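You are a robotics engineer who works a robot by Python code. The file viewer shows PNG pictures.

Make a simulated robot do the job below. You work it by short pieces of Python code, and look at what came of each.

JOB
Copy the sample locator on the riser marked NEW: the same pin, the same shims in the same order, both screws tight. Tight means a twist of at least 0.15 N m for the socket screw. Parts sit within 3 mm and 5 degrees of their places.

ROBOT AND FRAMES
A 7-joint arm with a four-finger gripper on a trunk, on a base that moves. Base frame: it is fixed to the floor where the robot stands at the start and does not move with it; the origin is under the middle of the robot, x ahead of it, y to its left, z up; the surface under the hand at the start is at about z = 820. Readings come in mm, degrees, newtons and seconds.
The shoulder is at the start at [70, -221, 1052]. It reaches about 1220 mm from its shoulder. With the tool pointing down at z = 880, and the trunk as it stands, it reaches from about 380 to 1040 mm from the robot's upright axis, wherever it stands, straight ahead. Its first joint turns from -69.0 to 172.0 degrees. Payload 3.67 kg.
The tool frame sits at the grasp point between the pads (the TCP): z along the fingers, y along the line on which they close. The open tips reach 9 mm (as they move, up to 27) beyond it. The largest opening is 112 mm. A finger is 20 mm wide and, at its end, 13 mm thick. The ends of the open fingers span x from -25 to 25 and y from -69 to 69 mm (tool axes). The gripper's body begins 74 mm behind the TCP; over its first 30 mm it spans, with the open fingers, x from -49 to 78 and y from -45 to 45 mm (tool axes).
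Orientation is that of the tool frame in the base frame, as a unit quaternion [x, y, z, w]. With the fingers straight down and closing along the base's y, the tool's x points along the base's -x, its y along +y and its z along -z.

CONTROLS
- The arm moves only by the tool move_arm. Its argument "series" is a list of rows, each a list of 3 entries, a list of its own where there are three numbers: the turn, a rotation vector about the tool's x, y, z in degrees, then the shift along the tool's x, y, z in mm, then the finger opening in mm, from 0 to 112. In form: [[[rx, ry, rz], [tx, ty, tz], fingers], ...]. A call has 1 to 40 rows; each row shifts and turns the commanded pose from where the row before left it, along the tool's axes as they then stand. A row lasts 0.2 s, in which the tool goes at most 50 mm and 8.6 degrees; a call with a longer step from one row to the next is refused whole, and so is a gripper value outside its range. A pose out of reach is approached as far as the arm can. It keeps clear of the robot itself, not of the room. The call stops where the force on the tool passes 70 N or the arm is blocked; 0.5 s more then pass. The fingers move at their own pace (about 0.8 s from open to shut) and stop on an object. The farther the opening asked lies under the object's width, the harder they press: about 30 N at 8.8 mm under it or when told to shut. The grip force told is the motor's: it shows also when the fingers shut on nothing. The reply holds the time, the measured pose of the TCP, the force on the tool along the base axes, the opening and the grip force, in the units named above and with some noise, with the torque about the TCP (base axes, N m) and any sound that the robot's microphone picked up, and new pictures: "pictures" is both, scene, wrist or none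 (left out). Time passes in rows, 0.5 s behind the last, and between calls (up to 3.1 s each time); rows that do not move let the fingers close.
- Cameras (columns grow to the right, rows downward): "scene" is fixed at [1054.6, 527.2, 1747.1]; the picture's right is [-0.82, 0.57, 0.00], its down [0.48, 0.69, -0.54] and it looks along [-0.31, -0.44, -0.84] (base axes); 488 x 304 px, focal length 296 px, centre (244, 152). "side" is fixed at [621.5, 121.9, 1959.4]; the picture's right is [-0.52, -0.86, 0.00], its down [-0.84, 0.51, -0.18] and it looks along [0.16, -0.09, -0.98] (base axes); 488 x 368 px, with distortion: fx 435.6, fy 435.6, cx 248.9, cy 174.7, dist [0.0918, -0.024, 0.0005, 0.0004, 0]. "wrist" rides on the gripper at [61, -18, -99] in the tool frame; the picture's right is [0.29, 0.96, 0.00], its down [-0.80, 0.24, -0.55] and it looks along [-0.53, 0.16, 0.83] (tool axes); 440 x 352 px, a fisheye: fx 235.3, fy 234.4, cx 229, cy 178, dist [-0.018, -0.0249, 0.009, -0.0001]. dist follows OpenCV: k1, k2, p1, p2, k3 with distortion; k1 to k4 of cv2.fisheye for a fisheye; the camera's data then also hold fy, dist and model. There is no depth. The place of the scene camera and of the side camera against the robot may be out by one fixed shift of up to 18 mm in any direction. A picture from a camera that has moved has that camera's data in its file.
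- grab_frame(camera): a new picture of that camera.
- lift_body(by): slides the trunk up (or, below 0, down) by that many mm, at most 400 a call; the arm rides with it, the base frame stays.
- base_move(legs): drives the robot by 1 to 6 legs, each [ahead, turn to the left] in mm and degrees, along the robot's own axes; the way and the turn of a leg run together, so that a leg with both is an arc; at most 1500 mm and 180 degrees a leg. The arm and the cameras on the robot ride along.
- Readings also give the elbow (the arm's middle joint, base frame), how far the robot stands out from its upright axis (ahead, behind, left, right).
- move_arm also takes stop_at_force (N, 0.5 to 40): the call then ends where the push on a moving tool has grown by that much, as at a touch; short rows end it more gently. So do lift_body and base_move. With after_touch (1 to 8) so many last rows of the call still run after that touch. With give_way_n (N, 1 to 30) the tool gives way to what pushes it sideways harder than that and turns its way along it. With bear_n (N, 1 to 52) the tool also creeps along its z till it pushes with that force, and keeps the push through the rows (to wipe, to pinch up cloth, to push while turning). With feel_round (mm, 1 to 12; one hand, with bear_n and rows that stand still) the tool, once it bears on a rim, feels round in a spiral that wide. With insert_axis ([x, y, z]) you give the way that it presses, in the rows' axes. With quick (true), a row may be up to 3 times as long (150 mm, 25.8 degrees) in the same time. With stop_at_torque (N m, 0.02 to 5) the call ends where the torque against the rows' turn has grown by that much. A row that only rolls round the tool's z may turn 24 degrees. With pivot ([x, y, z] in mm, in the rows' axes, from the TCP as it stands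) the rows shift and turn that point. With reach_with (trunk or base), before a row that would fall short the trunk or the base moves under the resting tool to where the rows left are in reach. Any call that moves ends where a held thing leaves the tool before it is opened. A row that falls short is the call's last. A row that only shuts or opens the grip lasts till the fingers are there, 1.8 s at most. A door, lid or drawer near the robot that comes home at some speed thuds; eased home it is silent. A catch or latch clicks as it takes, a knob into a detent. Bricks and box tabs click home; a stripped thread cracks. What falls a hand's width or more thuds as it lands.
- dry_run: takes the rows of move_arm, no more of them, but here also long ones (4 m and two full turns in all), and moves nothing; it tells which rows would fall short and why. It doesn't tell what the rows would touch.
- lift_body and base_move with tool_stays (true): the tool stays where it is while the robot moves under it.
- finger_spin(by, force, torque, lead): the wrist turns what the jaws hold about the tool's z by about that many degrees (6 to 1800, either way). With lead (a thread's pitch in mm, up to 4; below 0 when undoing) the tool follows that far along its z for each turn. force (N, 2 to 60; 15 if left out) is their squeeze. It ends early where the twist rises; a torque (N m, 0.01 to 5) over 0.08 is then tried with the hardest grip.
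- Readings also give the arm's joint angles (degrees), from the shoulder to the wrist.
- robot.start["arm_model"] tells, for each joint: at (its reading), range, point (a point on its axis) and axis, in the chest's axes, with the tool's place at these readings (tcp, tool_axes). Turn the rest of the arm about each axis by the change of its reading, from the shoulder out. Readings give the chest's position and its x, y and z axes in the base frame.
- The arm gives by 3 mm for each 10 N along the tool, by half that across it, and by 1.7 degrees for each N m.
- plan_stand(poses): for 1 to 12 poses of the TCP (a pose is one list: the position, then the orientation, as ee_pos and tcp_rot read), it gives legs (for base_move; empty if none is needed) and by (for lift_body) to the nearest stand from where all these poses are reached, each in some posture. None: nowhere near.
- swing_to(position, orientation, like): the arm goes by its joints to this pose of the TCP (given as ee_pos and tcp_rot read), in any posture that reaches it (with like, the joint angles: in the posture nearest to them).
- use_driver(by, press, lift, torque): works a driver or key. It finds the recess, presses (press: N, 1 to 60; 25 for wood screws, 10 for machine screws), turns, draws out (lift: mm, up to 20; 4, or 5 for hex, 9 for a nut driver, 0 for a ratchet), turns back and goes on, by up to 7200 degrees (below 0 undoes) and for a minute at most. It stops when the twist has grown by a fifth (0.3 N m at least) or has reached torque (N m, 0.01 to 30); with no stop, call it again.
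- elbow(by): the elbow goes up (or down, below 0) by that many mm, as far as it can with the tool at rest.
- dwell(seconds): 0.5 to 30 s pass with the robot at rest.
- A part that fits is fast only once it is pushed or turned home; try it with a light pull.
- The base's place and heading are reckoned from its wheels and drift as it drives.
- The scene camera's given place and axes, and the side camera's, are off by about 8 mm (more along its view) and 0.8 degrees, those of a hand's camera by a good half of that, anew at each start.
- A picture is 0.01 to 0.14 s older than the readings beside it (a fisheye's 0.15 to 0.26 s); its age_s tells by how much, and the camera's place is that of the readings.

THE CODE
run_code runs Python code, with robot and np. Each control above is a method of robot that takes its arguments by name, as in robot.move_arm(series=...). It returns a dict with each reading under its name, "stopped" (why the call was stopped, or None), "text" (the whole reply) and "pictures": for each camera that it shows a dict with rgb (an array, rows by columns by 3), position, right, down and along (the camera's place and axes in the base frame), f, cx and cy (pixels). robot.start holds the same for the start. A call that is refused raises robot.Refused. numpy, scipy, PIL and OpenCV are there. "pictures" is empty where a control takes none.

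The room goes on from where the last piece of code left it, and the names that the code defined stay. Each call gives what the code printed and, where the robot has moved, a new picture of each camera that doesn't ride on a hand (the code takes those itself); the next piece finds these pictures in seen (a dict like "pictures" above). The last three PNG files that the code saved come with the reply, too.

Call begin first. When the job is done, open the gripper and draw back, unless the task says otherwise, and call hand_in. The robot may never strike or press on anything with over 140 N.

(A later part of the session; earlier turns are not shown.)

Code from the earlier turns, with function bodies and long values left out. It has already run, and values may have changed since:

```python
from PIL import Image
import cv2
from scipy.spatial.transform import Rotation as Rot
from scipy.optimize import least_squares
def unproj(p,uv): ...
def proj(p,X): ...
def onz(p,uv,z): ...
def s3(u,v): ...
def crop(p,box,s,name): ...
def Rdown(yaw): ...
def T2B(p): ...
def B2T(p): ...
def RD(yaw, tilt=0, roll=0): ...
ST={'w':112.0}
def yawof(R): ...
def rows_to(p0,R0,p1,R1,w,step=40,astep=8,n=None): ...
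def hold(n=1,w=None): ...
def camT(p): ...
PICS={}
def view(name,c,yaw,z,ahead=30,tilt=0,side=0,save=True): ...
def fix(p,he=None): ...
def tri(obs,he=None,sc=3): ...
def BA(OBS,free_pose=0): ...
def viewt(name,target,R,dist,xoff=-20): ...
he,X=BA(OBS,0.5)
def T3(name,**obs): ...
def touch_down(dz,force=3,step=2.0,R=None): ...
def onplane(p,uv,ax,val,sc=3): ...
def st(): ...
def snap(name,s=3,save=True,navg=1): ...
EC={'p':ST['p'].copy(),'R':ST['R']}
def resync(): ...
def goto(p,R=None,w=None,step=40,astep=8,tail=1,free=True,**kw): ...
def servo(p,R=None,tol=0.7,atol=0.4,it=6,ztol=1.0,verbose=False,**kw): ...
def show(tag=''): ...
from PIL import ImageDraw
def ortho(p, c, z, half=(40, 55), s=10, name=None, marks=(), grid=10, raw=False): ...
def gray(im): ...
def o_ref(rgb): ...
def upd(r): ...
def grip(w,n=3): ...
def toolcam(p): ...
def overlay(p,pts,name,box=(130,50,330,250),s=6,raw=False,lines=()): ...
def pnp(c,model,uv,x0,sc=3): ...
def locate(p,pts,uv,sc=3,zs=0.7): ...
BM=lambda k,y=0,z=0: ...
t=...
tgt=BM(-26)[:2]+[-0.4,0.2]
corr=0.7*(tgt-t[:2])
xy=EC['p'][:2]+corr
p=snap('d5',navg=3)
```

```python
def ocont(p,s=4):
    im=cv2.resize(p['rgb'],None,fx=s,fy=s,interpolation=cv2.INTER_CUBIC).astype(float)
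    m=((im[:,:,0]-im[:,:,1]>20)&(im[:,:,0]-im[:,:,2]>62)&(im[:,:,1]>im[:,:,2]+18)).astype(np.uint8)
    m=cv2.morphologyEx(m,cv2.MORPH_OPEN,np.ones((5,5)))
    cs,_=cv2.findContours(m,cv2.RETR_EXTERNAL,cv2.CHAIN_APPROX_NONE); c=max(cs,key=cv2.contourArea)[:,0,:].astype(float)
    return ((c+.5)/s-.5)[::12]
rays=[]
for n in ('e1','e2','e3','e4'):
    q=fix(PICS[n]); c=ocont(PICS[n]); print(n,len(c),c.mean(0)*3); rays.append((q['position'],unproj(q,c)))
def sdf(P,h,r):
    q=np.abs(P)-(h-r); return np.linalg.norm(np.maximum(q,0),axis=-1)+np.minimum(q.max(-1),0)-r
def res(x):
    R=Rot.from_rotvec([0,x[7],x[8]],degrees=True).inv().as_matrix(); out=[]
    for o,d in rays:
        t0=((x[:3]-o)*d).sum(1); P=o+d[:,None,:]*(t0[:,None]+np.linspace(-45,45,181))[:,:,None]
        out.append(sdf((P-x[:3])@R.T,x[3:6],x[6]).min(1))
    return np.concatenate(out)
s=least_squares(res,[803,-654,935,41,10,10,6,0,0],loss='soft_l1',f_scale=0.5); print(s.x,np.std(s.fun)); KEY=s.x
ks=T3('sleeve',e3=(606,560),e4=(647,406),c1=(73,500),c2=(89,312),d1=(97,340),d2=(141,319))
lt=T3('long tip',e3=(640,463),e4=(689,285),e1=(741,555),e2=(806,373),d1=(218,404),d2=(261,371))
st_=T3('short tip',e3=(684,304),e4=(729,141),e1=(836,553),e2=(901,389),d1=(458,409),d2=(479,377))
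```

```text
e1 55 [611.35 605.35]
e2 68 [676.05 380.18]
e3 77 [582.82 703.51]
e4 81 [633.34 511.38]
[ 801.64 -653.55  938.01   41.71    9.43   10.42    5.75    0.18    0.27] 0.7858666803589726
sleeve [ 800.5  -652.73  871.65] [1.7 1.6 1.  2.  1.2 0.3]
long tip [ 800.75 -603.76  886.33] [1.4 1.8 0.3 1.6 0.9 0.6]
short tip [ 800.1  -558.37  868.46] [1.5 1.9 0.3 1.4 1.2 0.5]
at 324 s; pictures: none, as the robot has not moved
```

```python
goto([801,-640,1020],RD(-90),step=15)
goto([801.3,-653.3,1010],RD(0.3),w=38,step=15)
goto([801.3,-653.3,985],step=8); servo([801.3,-653.3,985]); show()
goto([801.3,-653.3,946],step=4,stop_at_force=3,tail=2); servo([801.3,-653.3,946]); show()
p=snap('e5',navg=2)
c=toolcam(p); rays=[(c['position'],unproj(c,ocont(p)))]
ortho(c,(0,0),8,name='a.png',raw=True,half=(55,35),s=9,grid=5);
```

```text
p [ 800.83 -653.63  985.  ] yaw 0.4 z [-0.001, 0.002, -1.0] F [0.5  1.03 0.2 ] T [-0.01  0.02  0.  ] w 38.0 gf 0.2 []
 p [ 800.81 -653.75  945.49] yaw 0.4 z [-0.001, 0.002, -1.0] F [ 0.01 -0.51  0.5 ] T [-0.01 -0.02 -0.03] w 38.0 gf 0.0 ['mean force: [0.02, 0.35, -0.09]']
at 332 s; pictures: scene, side, e5.png, a.png
```

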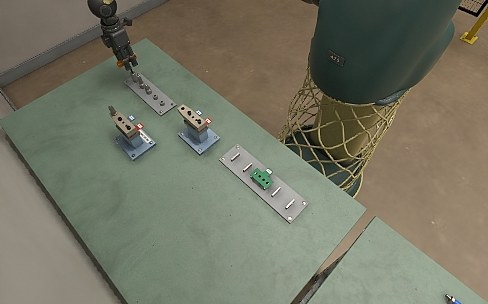

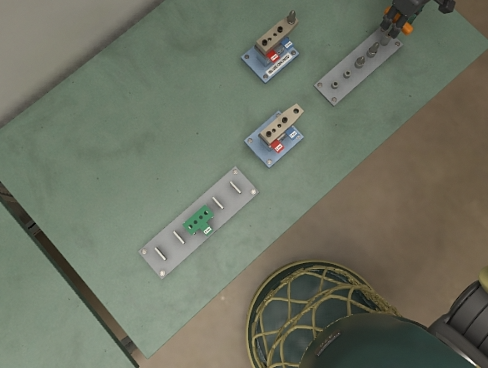

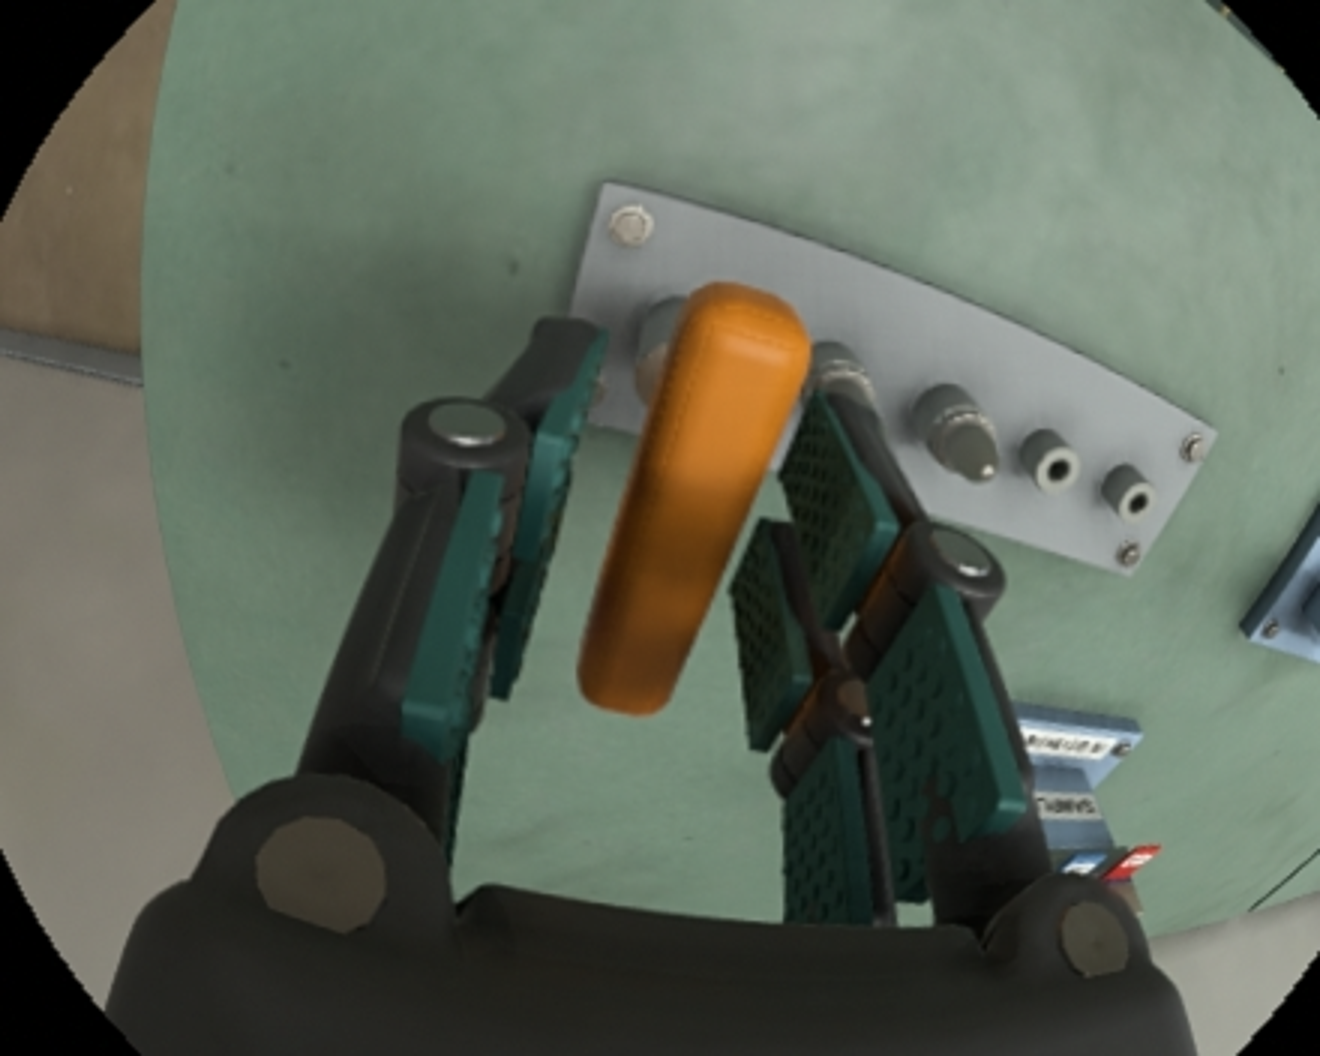

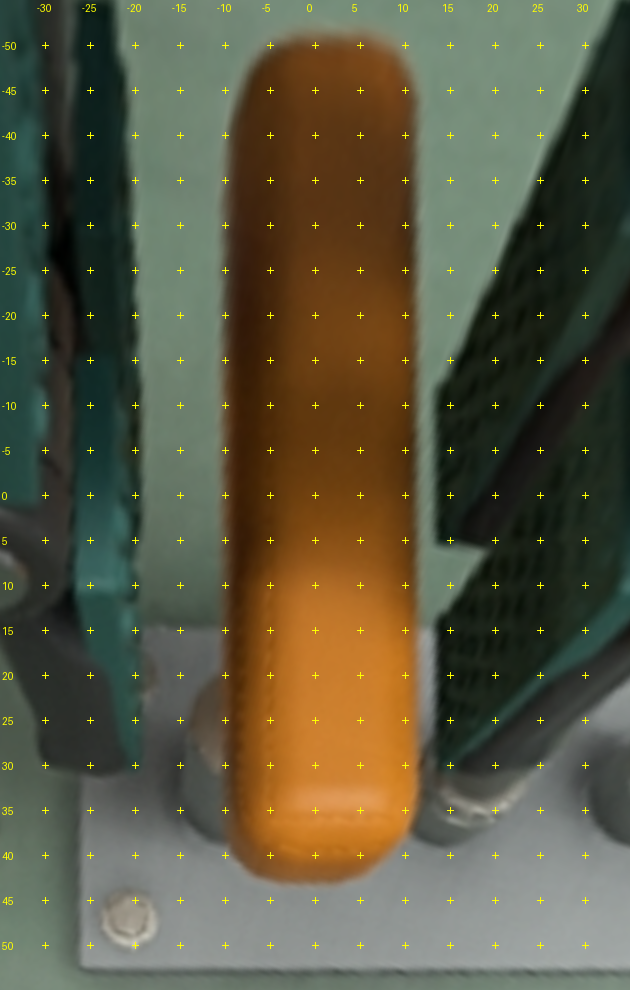

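```python
def ocont2(p,s=4):
    im=cv2.resize(p['rgb'],None,fx=s,fy=s,interpolation=cv2.INTER_CUBIC).astype(float)
    m=((im[:,:,0]>im[:,:,1]*1.16+1)&(im[:,:,1]>im[:,:,2]*1.25)).astype(np.uint8)
    m=cv2.morphologyEx(m,cv2.MORPH_OPEN,np.ones((7,7)))
    cs,_=cv2.findContours(m,cv2.RETR_EXTERNAL,cv2.CHAIN_APPROX_NONE)
    c=[c for c in cs if cv2.pointPolygonTest(c,(235*s,155*s),False)>0][0][:,0,:].astype(float)
    return ((c+.5)/s-.5)[::12]
def keyfit(p,z0=8,zs=0.5):
    global rays
    c=toolcam(p); rays=[(c['position'],unproj(c,ocont2(p)))]
    f=lambda y:np.r_[res(np.r_[y[:3],KEY[3:7],y[3:5]]),(y[2]-z0)/zs*3,y[3]/0.5*3]
    s=least_squares(f,[0,0,z0,0,0],loss='soft_l1',f_scale=0.5); print('key in tool',s.x,s.fun[:-2].mean(),s.fun[:-2].std()); return s.x
keyfit(p,ST['p'][2]-938,0.5); keyfit(p,ST['p'][2]-938,50); print(p['tcp'])
```

```text
key in tool [ 0.2  -0.05  7.47  0.01  0.08] 0.10918571663640166 0.3628463691105984
key in tool [ 0.33 -0.11  7.16  0.03  0.06] 0.06338462118431232 0.36675506511168193
[ 799.87 -654.66  945.99]
at 332 s; pictures: none, as the robot has not moved
```

```python
grip(24); grip(0,5); show()
keyfit(snap('e6',save=False),7.5,50)
goto([801.3,-653.3,1008],step=4,stop_at_force=8,tail=2,free=False); show()
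upd(robot.dwell(seconds=1)); show()
p=snap('e7',navg=3); keyfit(p,7.5,50)
r=robot.grab_frame(camera='scene'); crop(r['pictures']['scene'],(90,20,170,100),12,'a.png')
```

```text
p [ 801.44 -653.68  946.15] yaw 0.4 z [-0.002, 0.005, -1.0] F [-0.26  0.25 -0.3 ] T [-0.02  0.01  0.02] w 19.6 gf 29.3 ['mean force: [-0.58, 0.23, -0.12]']
key in tool [ 0.54  0.58  7.85  0.02 -0.44] -0.11624712113490669 0.6383750154500245
 p [ 802.21 -653.67 1008.49] yaw 0.4 z [-0.002, 0.005, -1.0] F [-0.31 -0.04 -0.8 ] T [0.01 0.03 0.02] w 19.6 gf 29.6 ['mean force: [-0.18, -0.1, -0.33]']
 p [ 802.19 -653.57 1008.48] yaw 0.4 z [-0.002, 0.005, -1.0] F [-0.22  0.45 -0.6 ] T [-0.01 -0.01  0.02] w 19.6 gf 29.9 ['mean force: [-0.06, -0.22, -0.61]']
key in tool [ 0.55  0.83  8.13  0.   -0.76] -0.24945558572896703 0.7362304832812508
at 340 s; pictures: scene, side, e7.png, a.png
```

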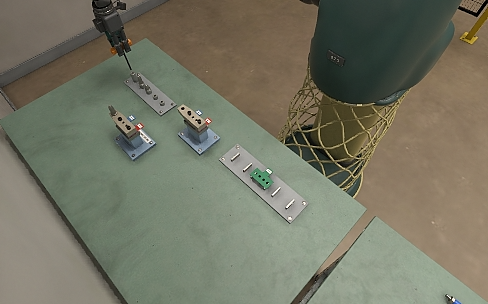

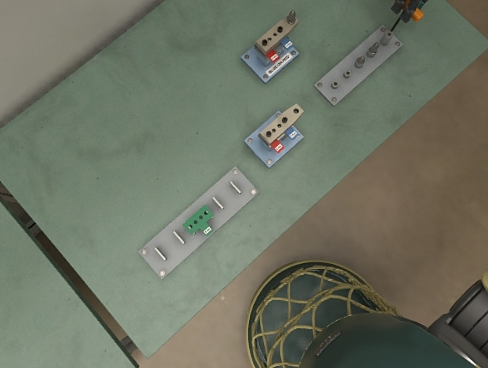

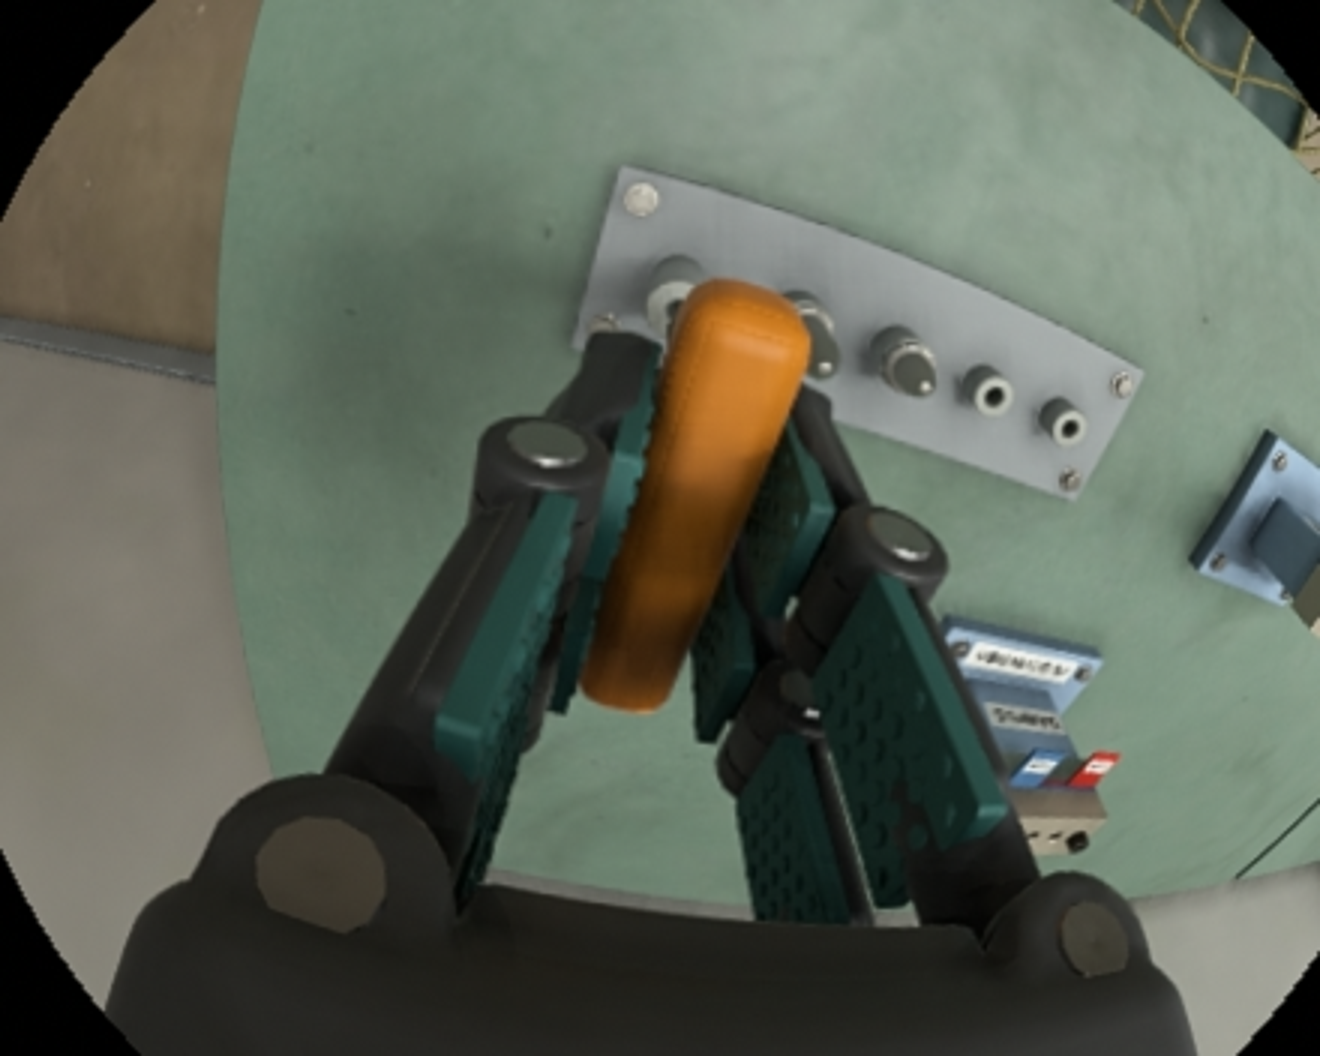

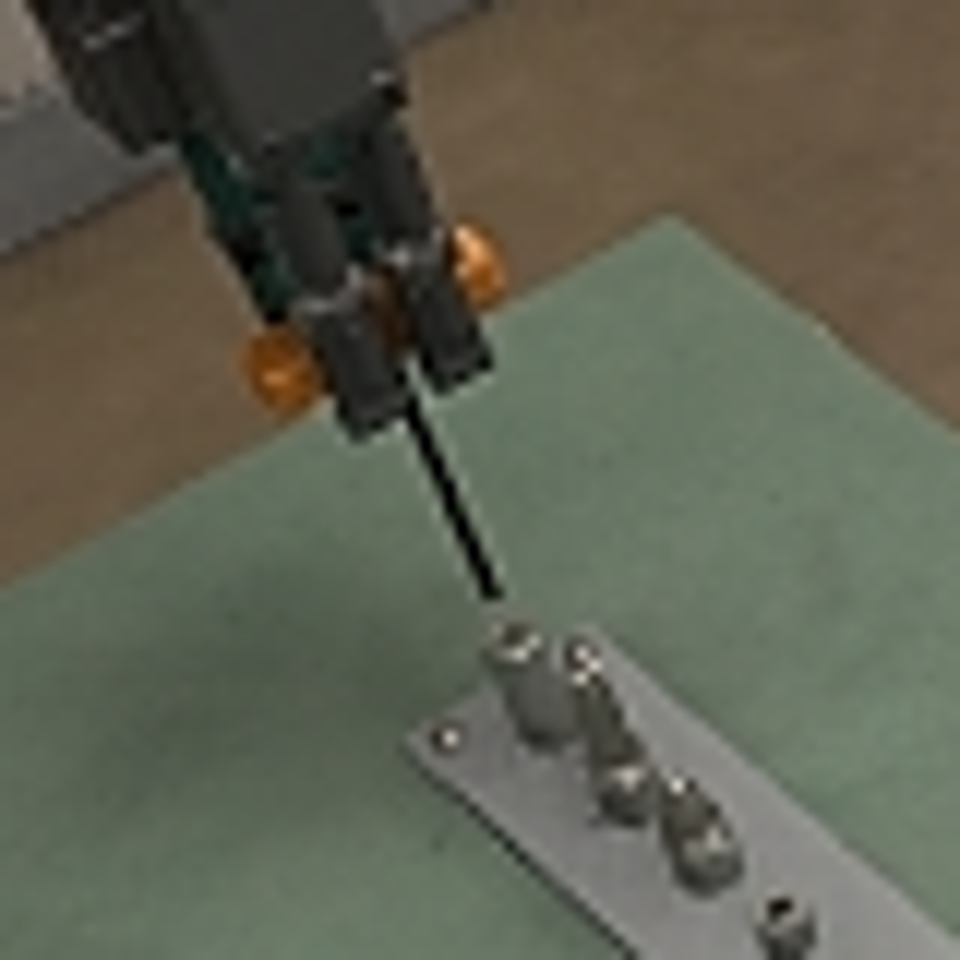

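```python
print(proj(toolcam(p),[[0.3,0,121],[0.3,-3,121],[0.3,-3,60]])*3+1)
goto([801.3,-653.3,1095],step=20)
q=BM(0,11)
goto([q[0],q[1],1095],RD(0.6),step=25); print(ST['r']['joint angles'],ST['r']['chest position'])
goto([q[0],q[1],1068],step=5,stop_at_force=3,tail=2); show()
goto([q[0],q[1],1046],step=1.2,stop_at_force=2.5,free=False); show()
upd(robot.dwell(seconds=1)); show(); zt=ST['p'][2]; print('L',zt-934.3)
p=snap('e8',navg=2)
goto([q[0],q[1],zt+22],step=5,tail=2)
```

```text
[[679.13 325.42]
 [669.98 322.88]
 [665.68 398.21]]
[158.4, 7.0, 1.4, 122.9, -11.8, -36.2, 7.5] [202.0, 37.9, 1217.5]
 p [ 808.1  -247.33 1068.23] yaw 0.8 z [-0.001, 0.001, -1.0] F [ 0.   0.  -0.3] T [0. 0. 0.] w 19.6 gf 30.1 ['mean force: [0.54, 0.25, -0.76]']
STOPPED stopped in row 15: the force on the tool changed by as much as was asked; the commanded pose now lies on the row's line, as far along as the tool got []
 p [ 809.3  -247.75 1053.21] yaw 0.8 z [-0.001, 0.001, -1.0] F [-0.16  0.23  1.2 ] T [-0.    0.04  0.01] w 19.6 gf 30.2 ["stopped in row 15: the force on the tool changed by as much as was asked; the commanded pose now lies on the row's line, as far along as the tool got"]
 p [ 808.91 -246.86 1052.42] yaw 0.8 z [-0.001, 0.0, -1.0] F [ 0.2  -0.04  0.1 ] T [-0.03 -0.04 -0.01] w 19.6 gf 29.8 ['mean force: [-0.14, 0.02, 1.04]']
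L 118.12375666442085
at 353 s; pictures: scene, side, e8.png
```

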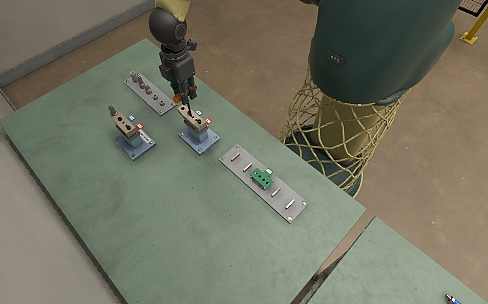

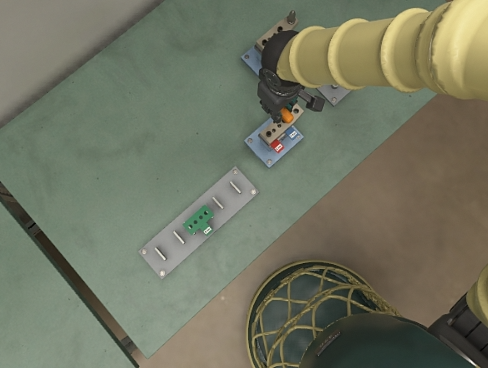

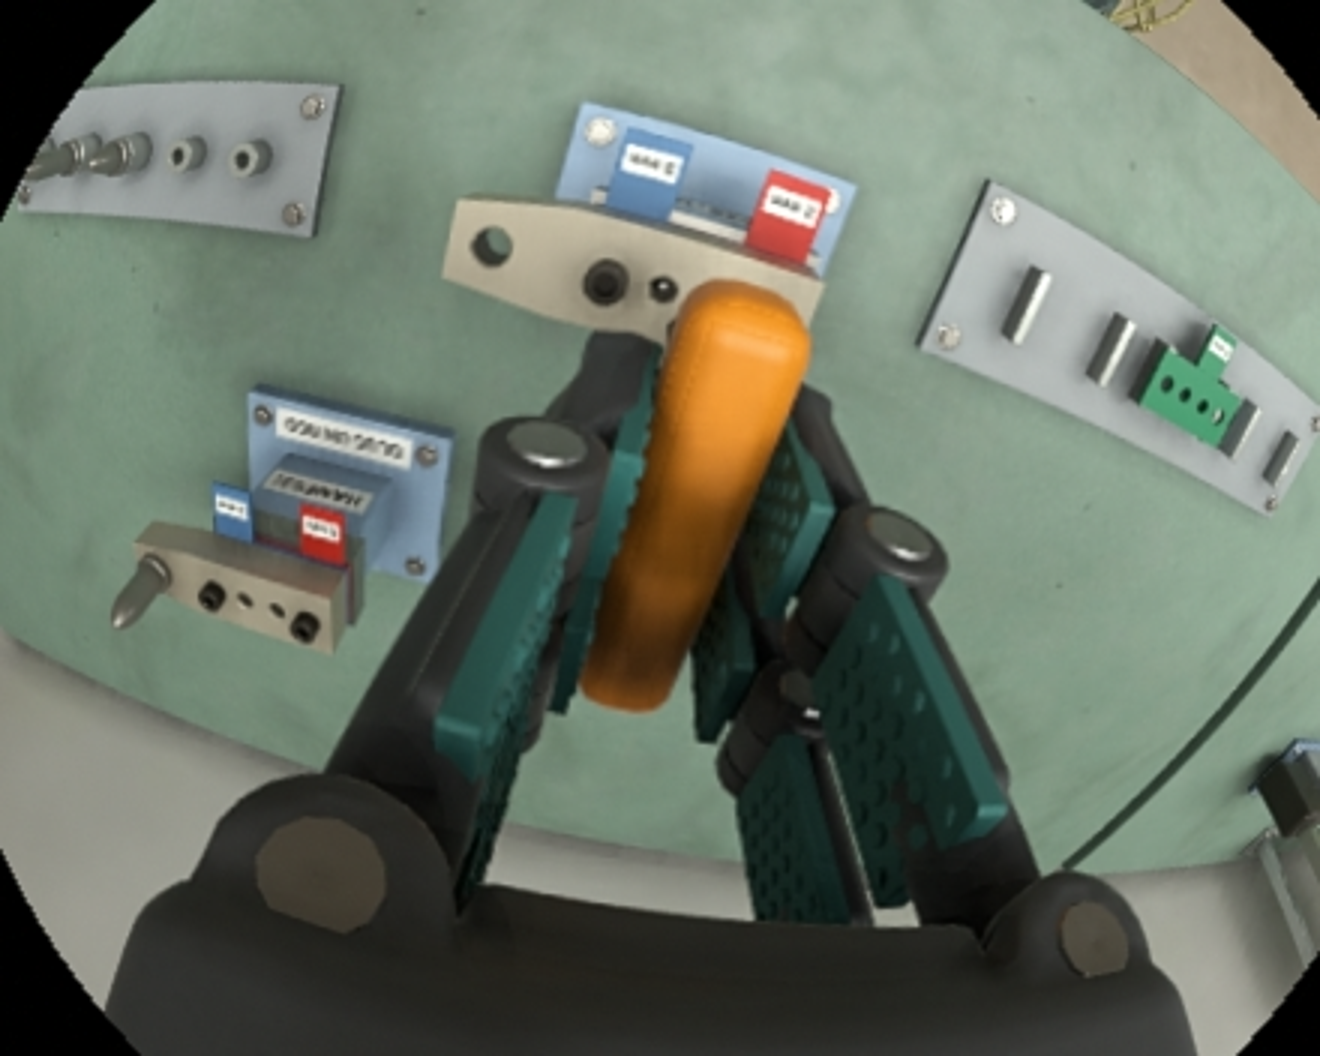

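```python
print(T3('s2 head',e8=(605,283),d5=(531,697)), T3('s1 head',d3=(879,479),d5=(731,738),c10=(680,506),c11=(654,733),d4=(924,566)))
q=BM(26); servo([q[0]+0.3,q[1],1071],RD(0.6)); show()
p=snap('e9',navg=3)
overlay(p,[BM(k) for k in (9,-9,-64)]+[BM(26,0,13),BM(-26,0,13),BM(38,-18),BM(38,18),BM(-78,-13),BM(-78,13)]+[X[k] for k in 'ab'],'a.png',box=(100,20,300,160),s=6)
print([l for l in ST['r']['text'].split('\n') if 'joint' in l])
```

```text
s2 head [ 797.92 -273.44  947.06] [0.3 0.3]
s1 head [ 798.47 -220.5   945.1 ] [1.  1.2 0.7 1.  0.9]
[ 797.92 -273.44  947.06] [ 798.47 -220.5   945.1 ]
 p [ 797.84 -220.71 1070.91] yaw 0.8 z [-0.001, 0.002, -1.0] F [ 1.14  0.09 -0.7 ] T [ 0.01 -0.   -0.01] w 19.6 gf 29.4 ['mean force: [-0.18, 0.17, -0.22]']
['joint angles: [156.7, 4.9, 3.1, 125.1, -10.6, -32.2, 9.1]', "joints allow a turn about the tool's z of: [90.0, -230.0]"]
at 356 s; pictures: scene, side, e9.png, a.png
```

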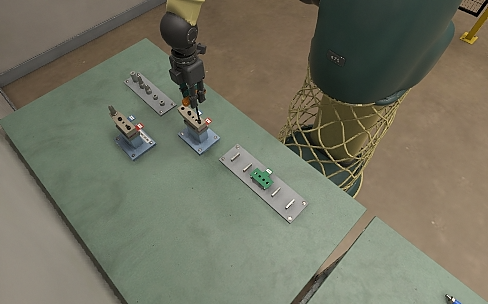

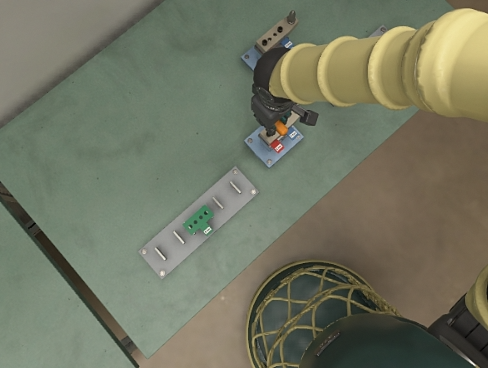

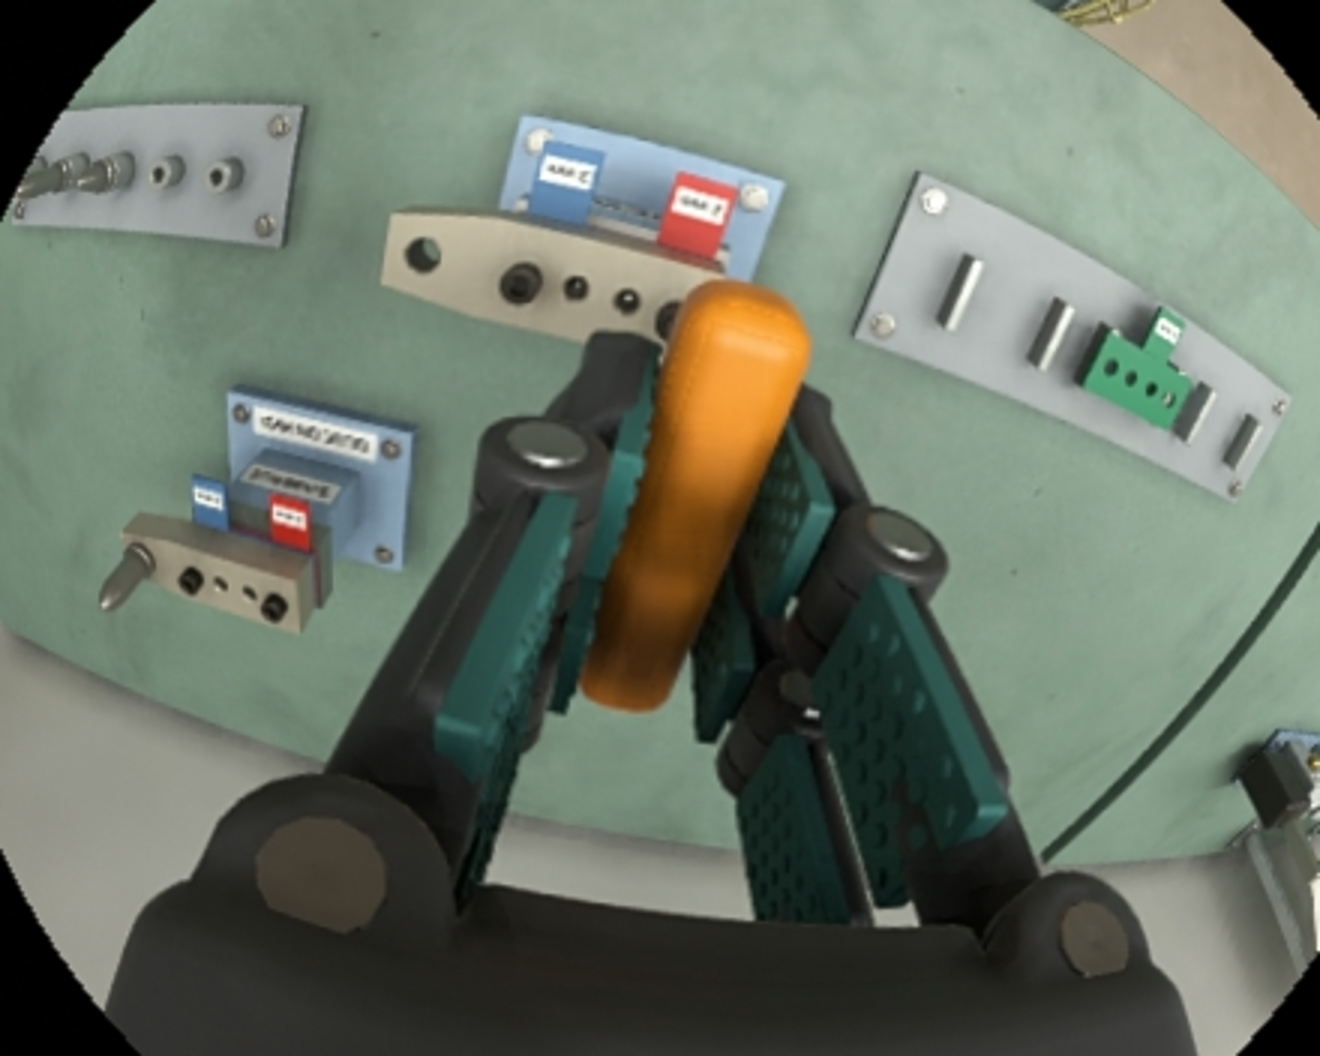

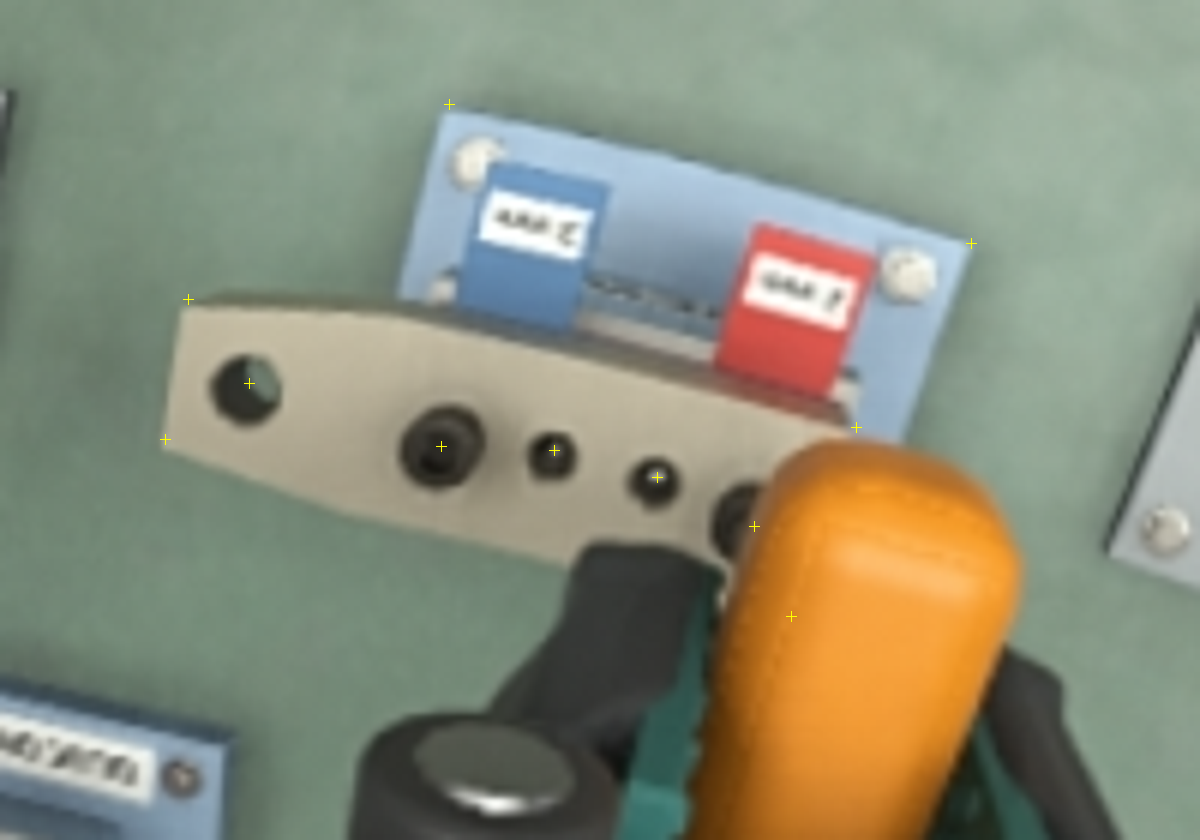

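```python
t=locate(p,[BM(-64),BM(-9),BM(9),BM(-78,-13),BM(-78,13),X['a'],X['b']],[(423,254),(576,288),(627,301),(392,213),(381,284),(521,116),(786,183)])
tip=t+p['R'].apply([0.3,0,118.5]); print('tip',tip,BM(26))
corr=0.8*(BM(26)[:2]+[0.3,0.2]-tip[:2]); print(corr)
goto(np.r_[EC['p'][:2]+corr,1070.5],tail=3,free=False); show()
r=upd(robot.use_driver(by=2500,press=10,lift=5,torque=0.35)); print(r['text']); show(); resync()
p=snap('e10',navg=2)
```

```text
true tcp [ 796.86 -220.51 1070.63] d [-0.8   0.07 -0.48 -0.    0.04 -0.28] res [-0.1  0.4 -0.1  0.1  0.1  0.1  0.1  0.1  0.1 -0.3  0.6 -0.4 -0.6 -0.1]
tip [ 796.55 -220.3   952.13] [ 797.71 -221.    933.6 ]
[ 1.16 -0.4 ]
 p [ 798.85 -220.61 1070.56] yaw 0.8 z [-0.001, 0.001, -1.0] F [-0.09 -0.49 -1.4 ] T [-0.    0.04  0.03] w 19.6 gf 29.7 ['mean force: [0.09, 0.3, -0.63]']
t: 424.8
ee_pos: [825.1, -71.0, 1062.3]
tcp_rot: [0.386, 0.922, 0.001, 0.015]
ft_force: [-0.1, 0.6, -0.9]
ft_torque: [0.01, 0.0, -0.02]
width: 19.6
gripper_force: 29.3
joint angles: [156.0, -9.6, -5.3, 126.0, 20.2, -30.5, 37.7]
elbow: [534.1, -40.4, 1671.4]
trunk travel left (down, up): [-666.0, 174.0]
robot x, y, heading: [199.6, 37.7, 10.5]
stands out: [652.0, 280.0, 300.0, 300.0]
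chest position: [203.7, 37.3, 1218.7]
chest axes: [[0.9833, 0.1818, -0.0003], [-0.1818, 0.9833, 0.0003], [0.0004, -0.0003, 1.0]]
turned: 566.0
 p [ 798.51 -220.17 1062.75] yaw -55.9 z [0.028, -0.014, -1.0] F [ 0.01  0.61 -0.9 ] T [ 0.01 -0.   -0.02] w 19.6 gf 29.3 ['turned: 566.0']
at 425 s; pictures: scene, side, e10.png
```

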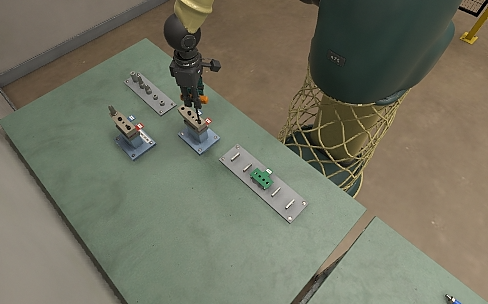

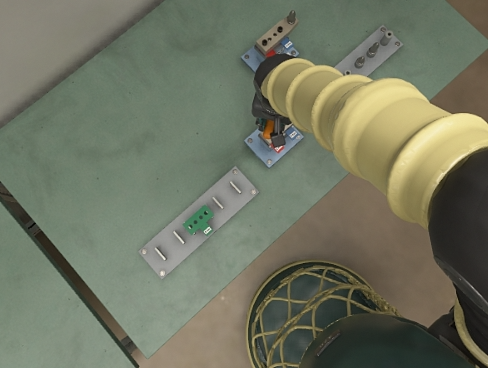

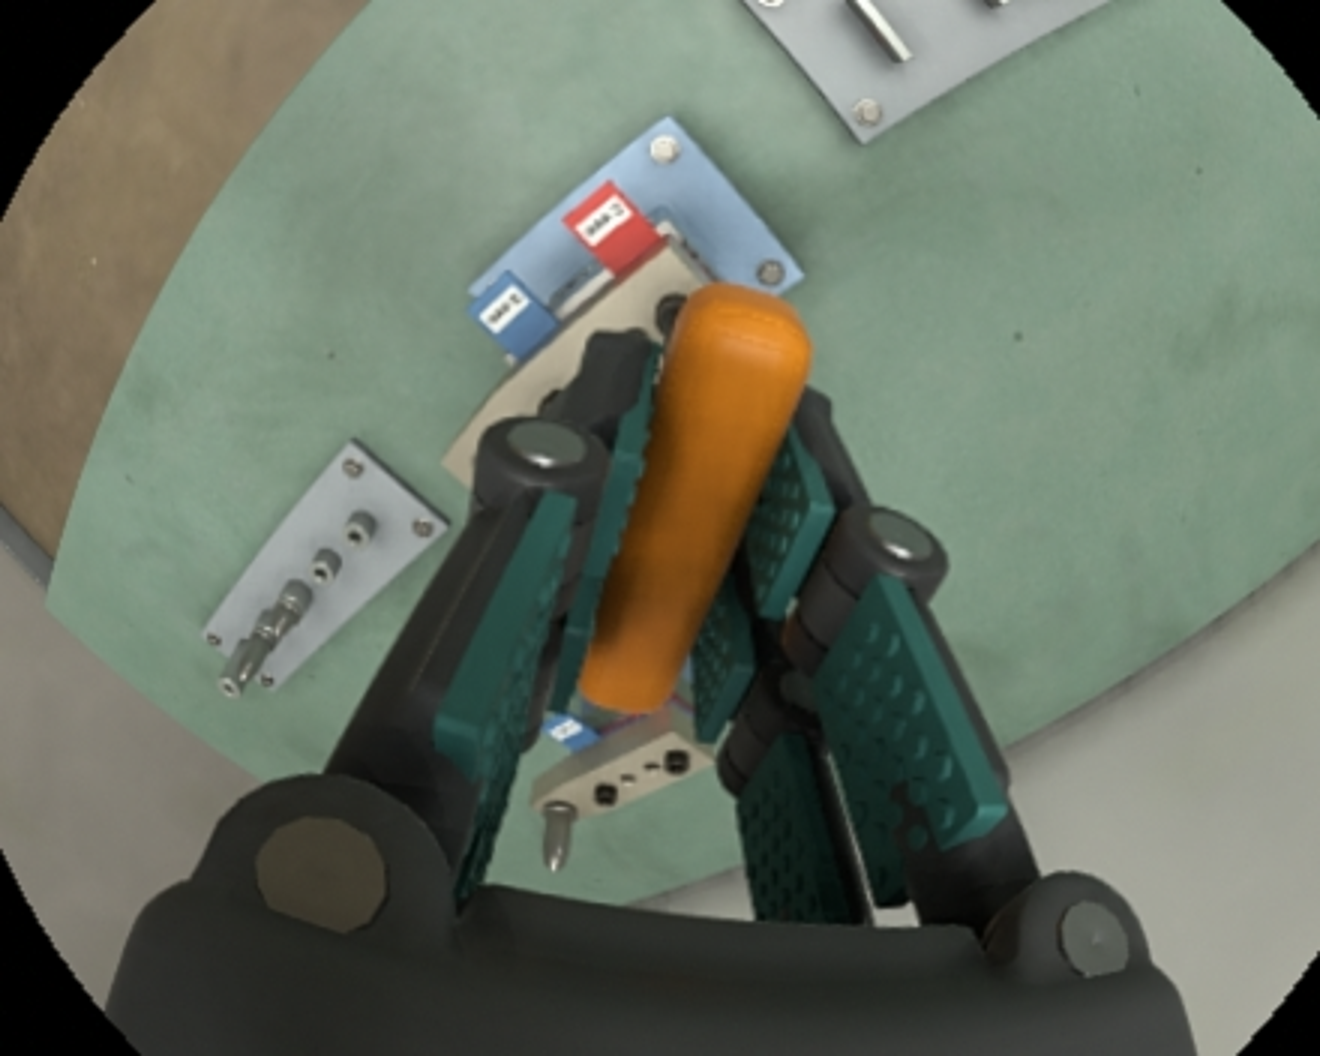

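```python
goto(ST['p']+[0,0,14],ST['R'],step=3,stop_at_force=5,tail=2,free=False); show()
goto([770,-232,1078],RD(0.6),step=8,tail=3); show()
p=snap('e11',navg=4)
a=Image.fromarray(PICS['e8']['rgb']).crop((185,85,280,245)).resize((570,960),Image.BICUBIC); b=Image.fromarray(p['rgb']).crop((185,85,280,245)).resize((570,960),Image.BICUBIC)
I=Image.new('RGB',(1140,960)); I.paste(a,(0,0)); I.paste(b,(570,0)); I.save('a.png')
keyfit(PICS['e8'],7.5,50); keyfit(p,7.5,50)
```

```text
p [ 797.99 -220.92 1077.44] yaw -55.4 z [0.027, -0.016, -1.0] F [ 0.27  0.36 -0.7 ] T [ 0.04 -0.03  0.03] w 19.6 gf 30.0 ['mean force: [-0.13, 0.08, -0.24]']
 p [ 769.97 -233.6  1078.54] yaw 0.9 z [-0.0, 0.0, -1.0] F [ 0.91  0.54 -0.1 ] T [ 0.05  0.01 -0.02] w 19.6 gf 30.1 ['mean force: [-0.01, 0.01, -0.63]']
key in tool [ 0.69  0.74  7.82  0.   -1.04] -0.21124339531657027 0.7338662205606552
key in tool [-0.06  1.05  7.97  0.02 -0.63] -0.09572683102679555 0.7305674312951281
at 429 s; pictures: scene, side, e11.png, a.png
```

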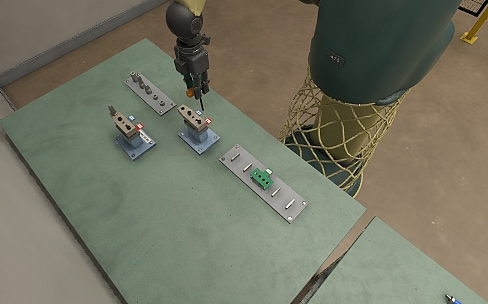

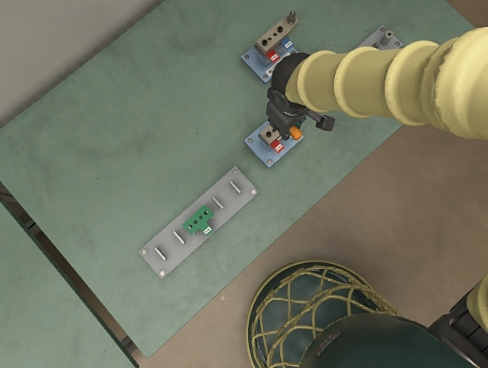

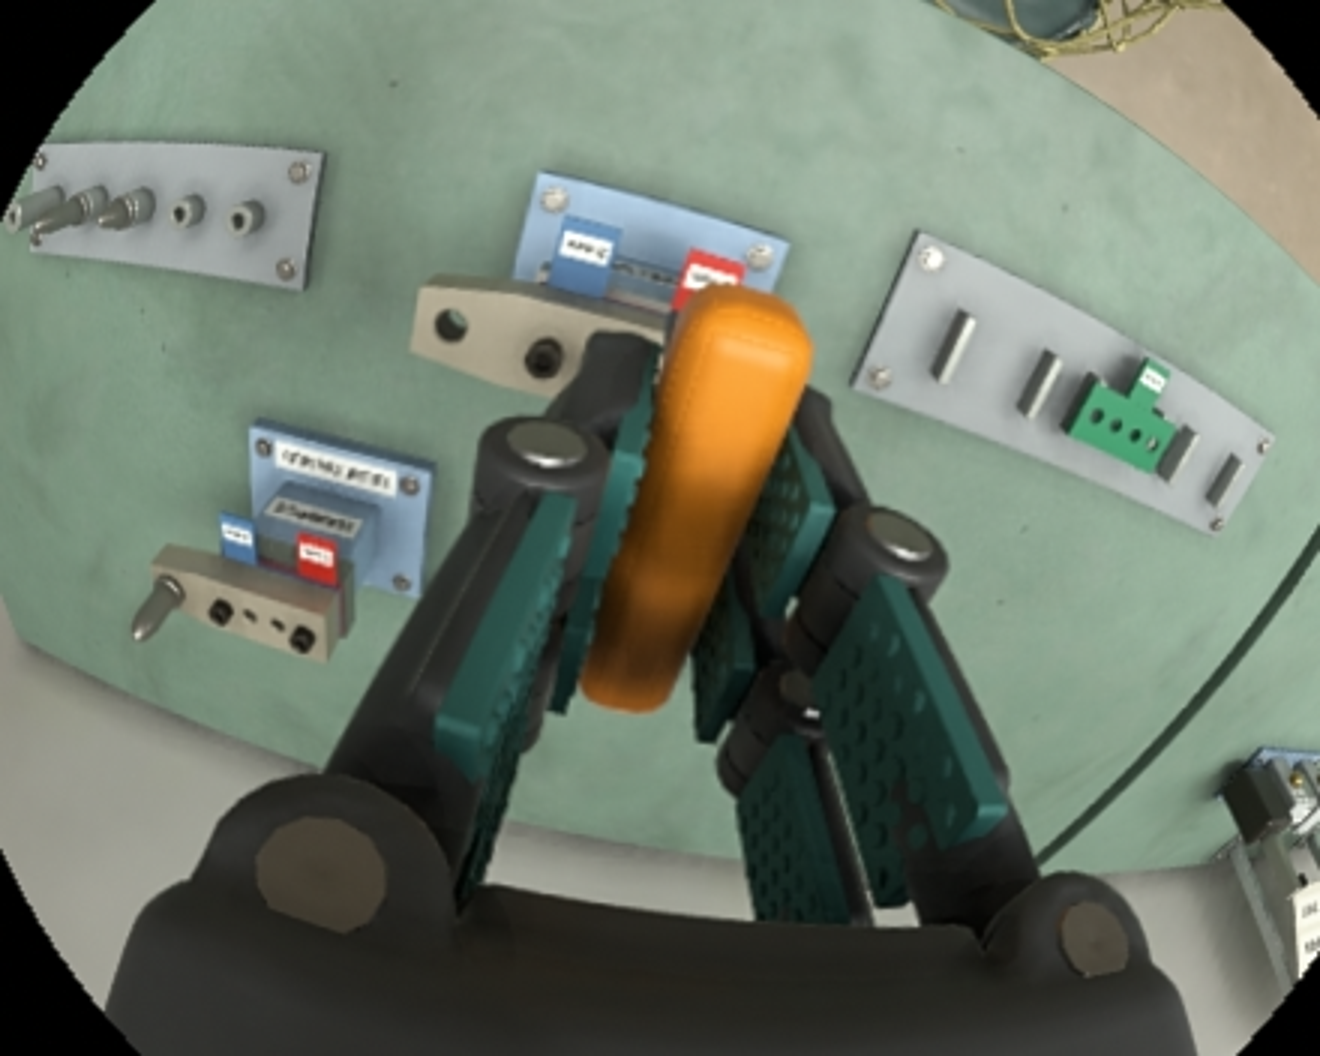

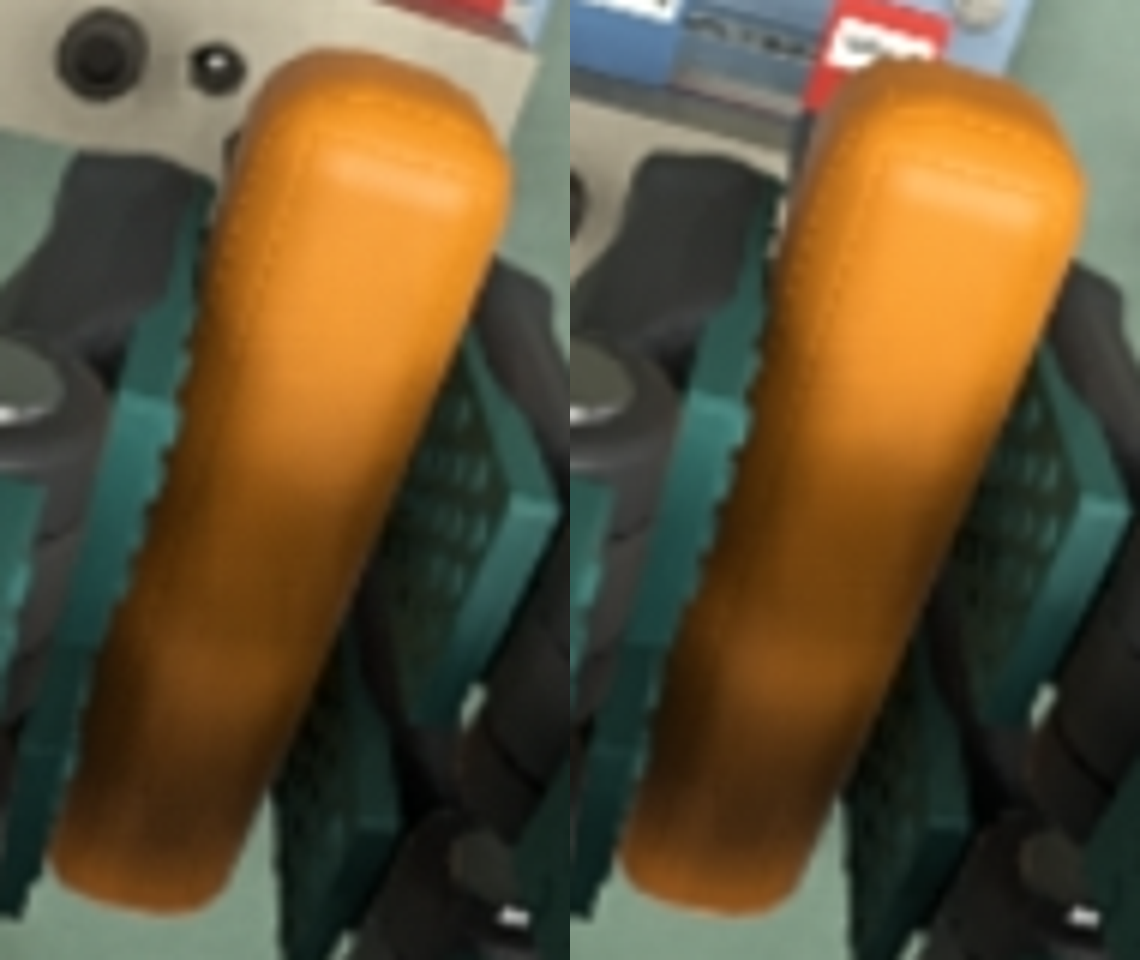

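```python
goto([705,-165,1078],step=15); goto([705,-165,985],step=15,tail=3,stop_at_force=4); show()
p=snap('e12',navg=4)
def hv(p,k,name=None):
    # view of the vertical plane through the hole line
    q=fix(p); s=14; ks=np.arange(-45*s,45*s)/s; zs=np.arange(25*s,-32*s,-1)/s
    K,Z=np.meshgrid(ks,zs); c0=BM(0); d=BM(1)-c0
    P=c0+K.ravel()[:,None]*d+np.c_[np.zeros((K.size,2)),Z.ravel()]
    uv=proj(q,P).astype(np.float32); im=cv2.remap(p['rgb'],uv[:,0].reshape(K.shape),uv[:,1].reshape(K.shape),cv2.INTER_CUBIC)
    im=np.clip(255*(im/255.)**0.7,0,255).astype(np.uint8)
    I=Image.fromarray(im); d=ImageDraw.Draw(I)
    for z in range(0,20,2):
        y=(25-z)*s; d.text((2,y-5),str(z),fill='yellow')
        for kk in (-36,-16,16,36): d.line([(kk+45)*s-15,y,(kk+45)*s+15,y],fill='yellow')
    I.save(name)
hv(p,0,'a.png'); hv(PICS['d5'],0,'b.png')
```

```text
p [ 705.25 -165.9   984.58] yaw 0.9 z [-0.001, -0.001, -1.0] F [-0.5  0.6 -1.1] T [-0.02 -0.03  0.03] w 19.6 gf 30.0 ['mean force: [0.32, 0.09, -0.67]']
at 435 s; pictures: scene, side, e12.png, a.png, b.png
```

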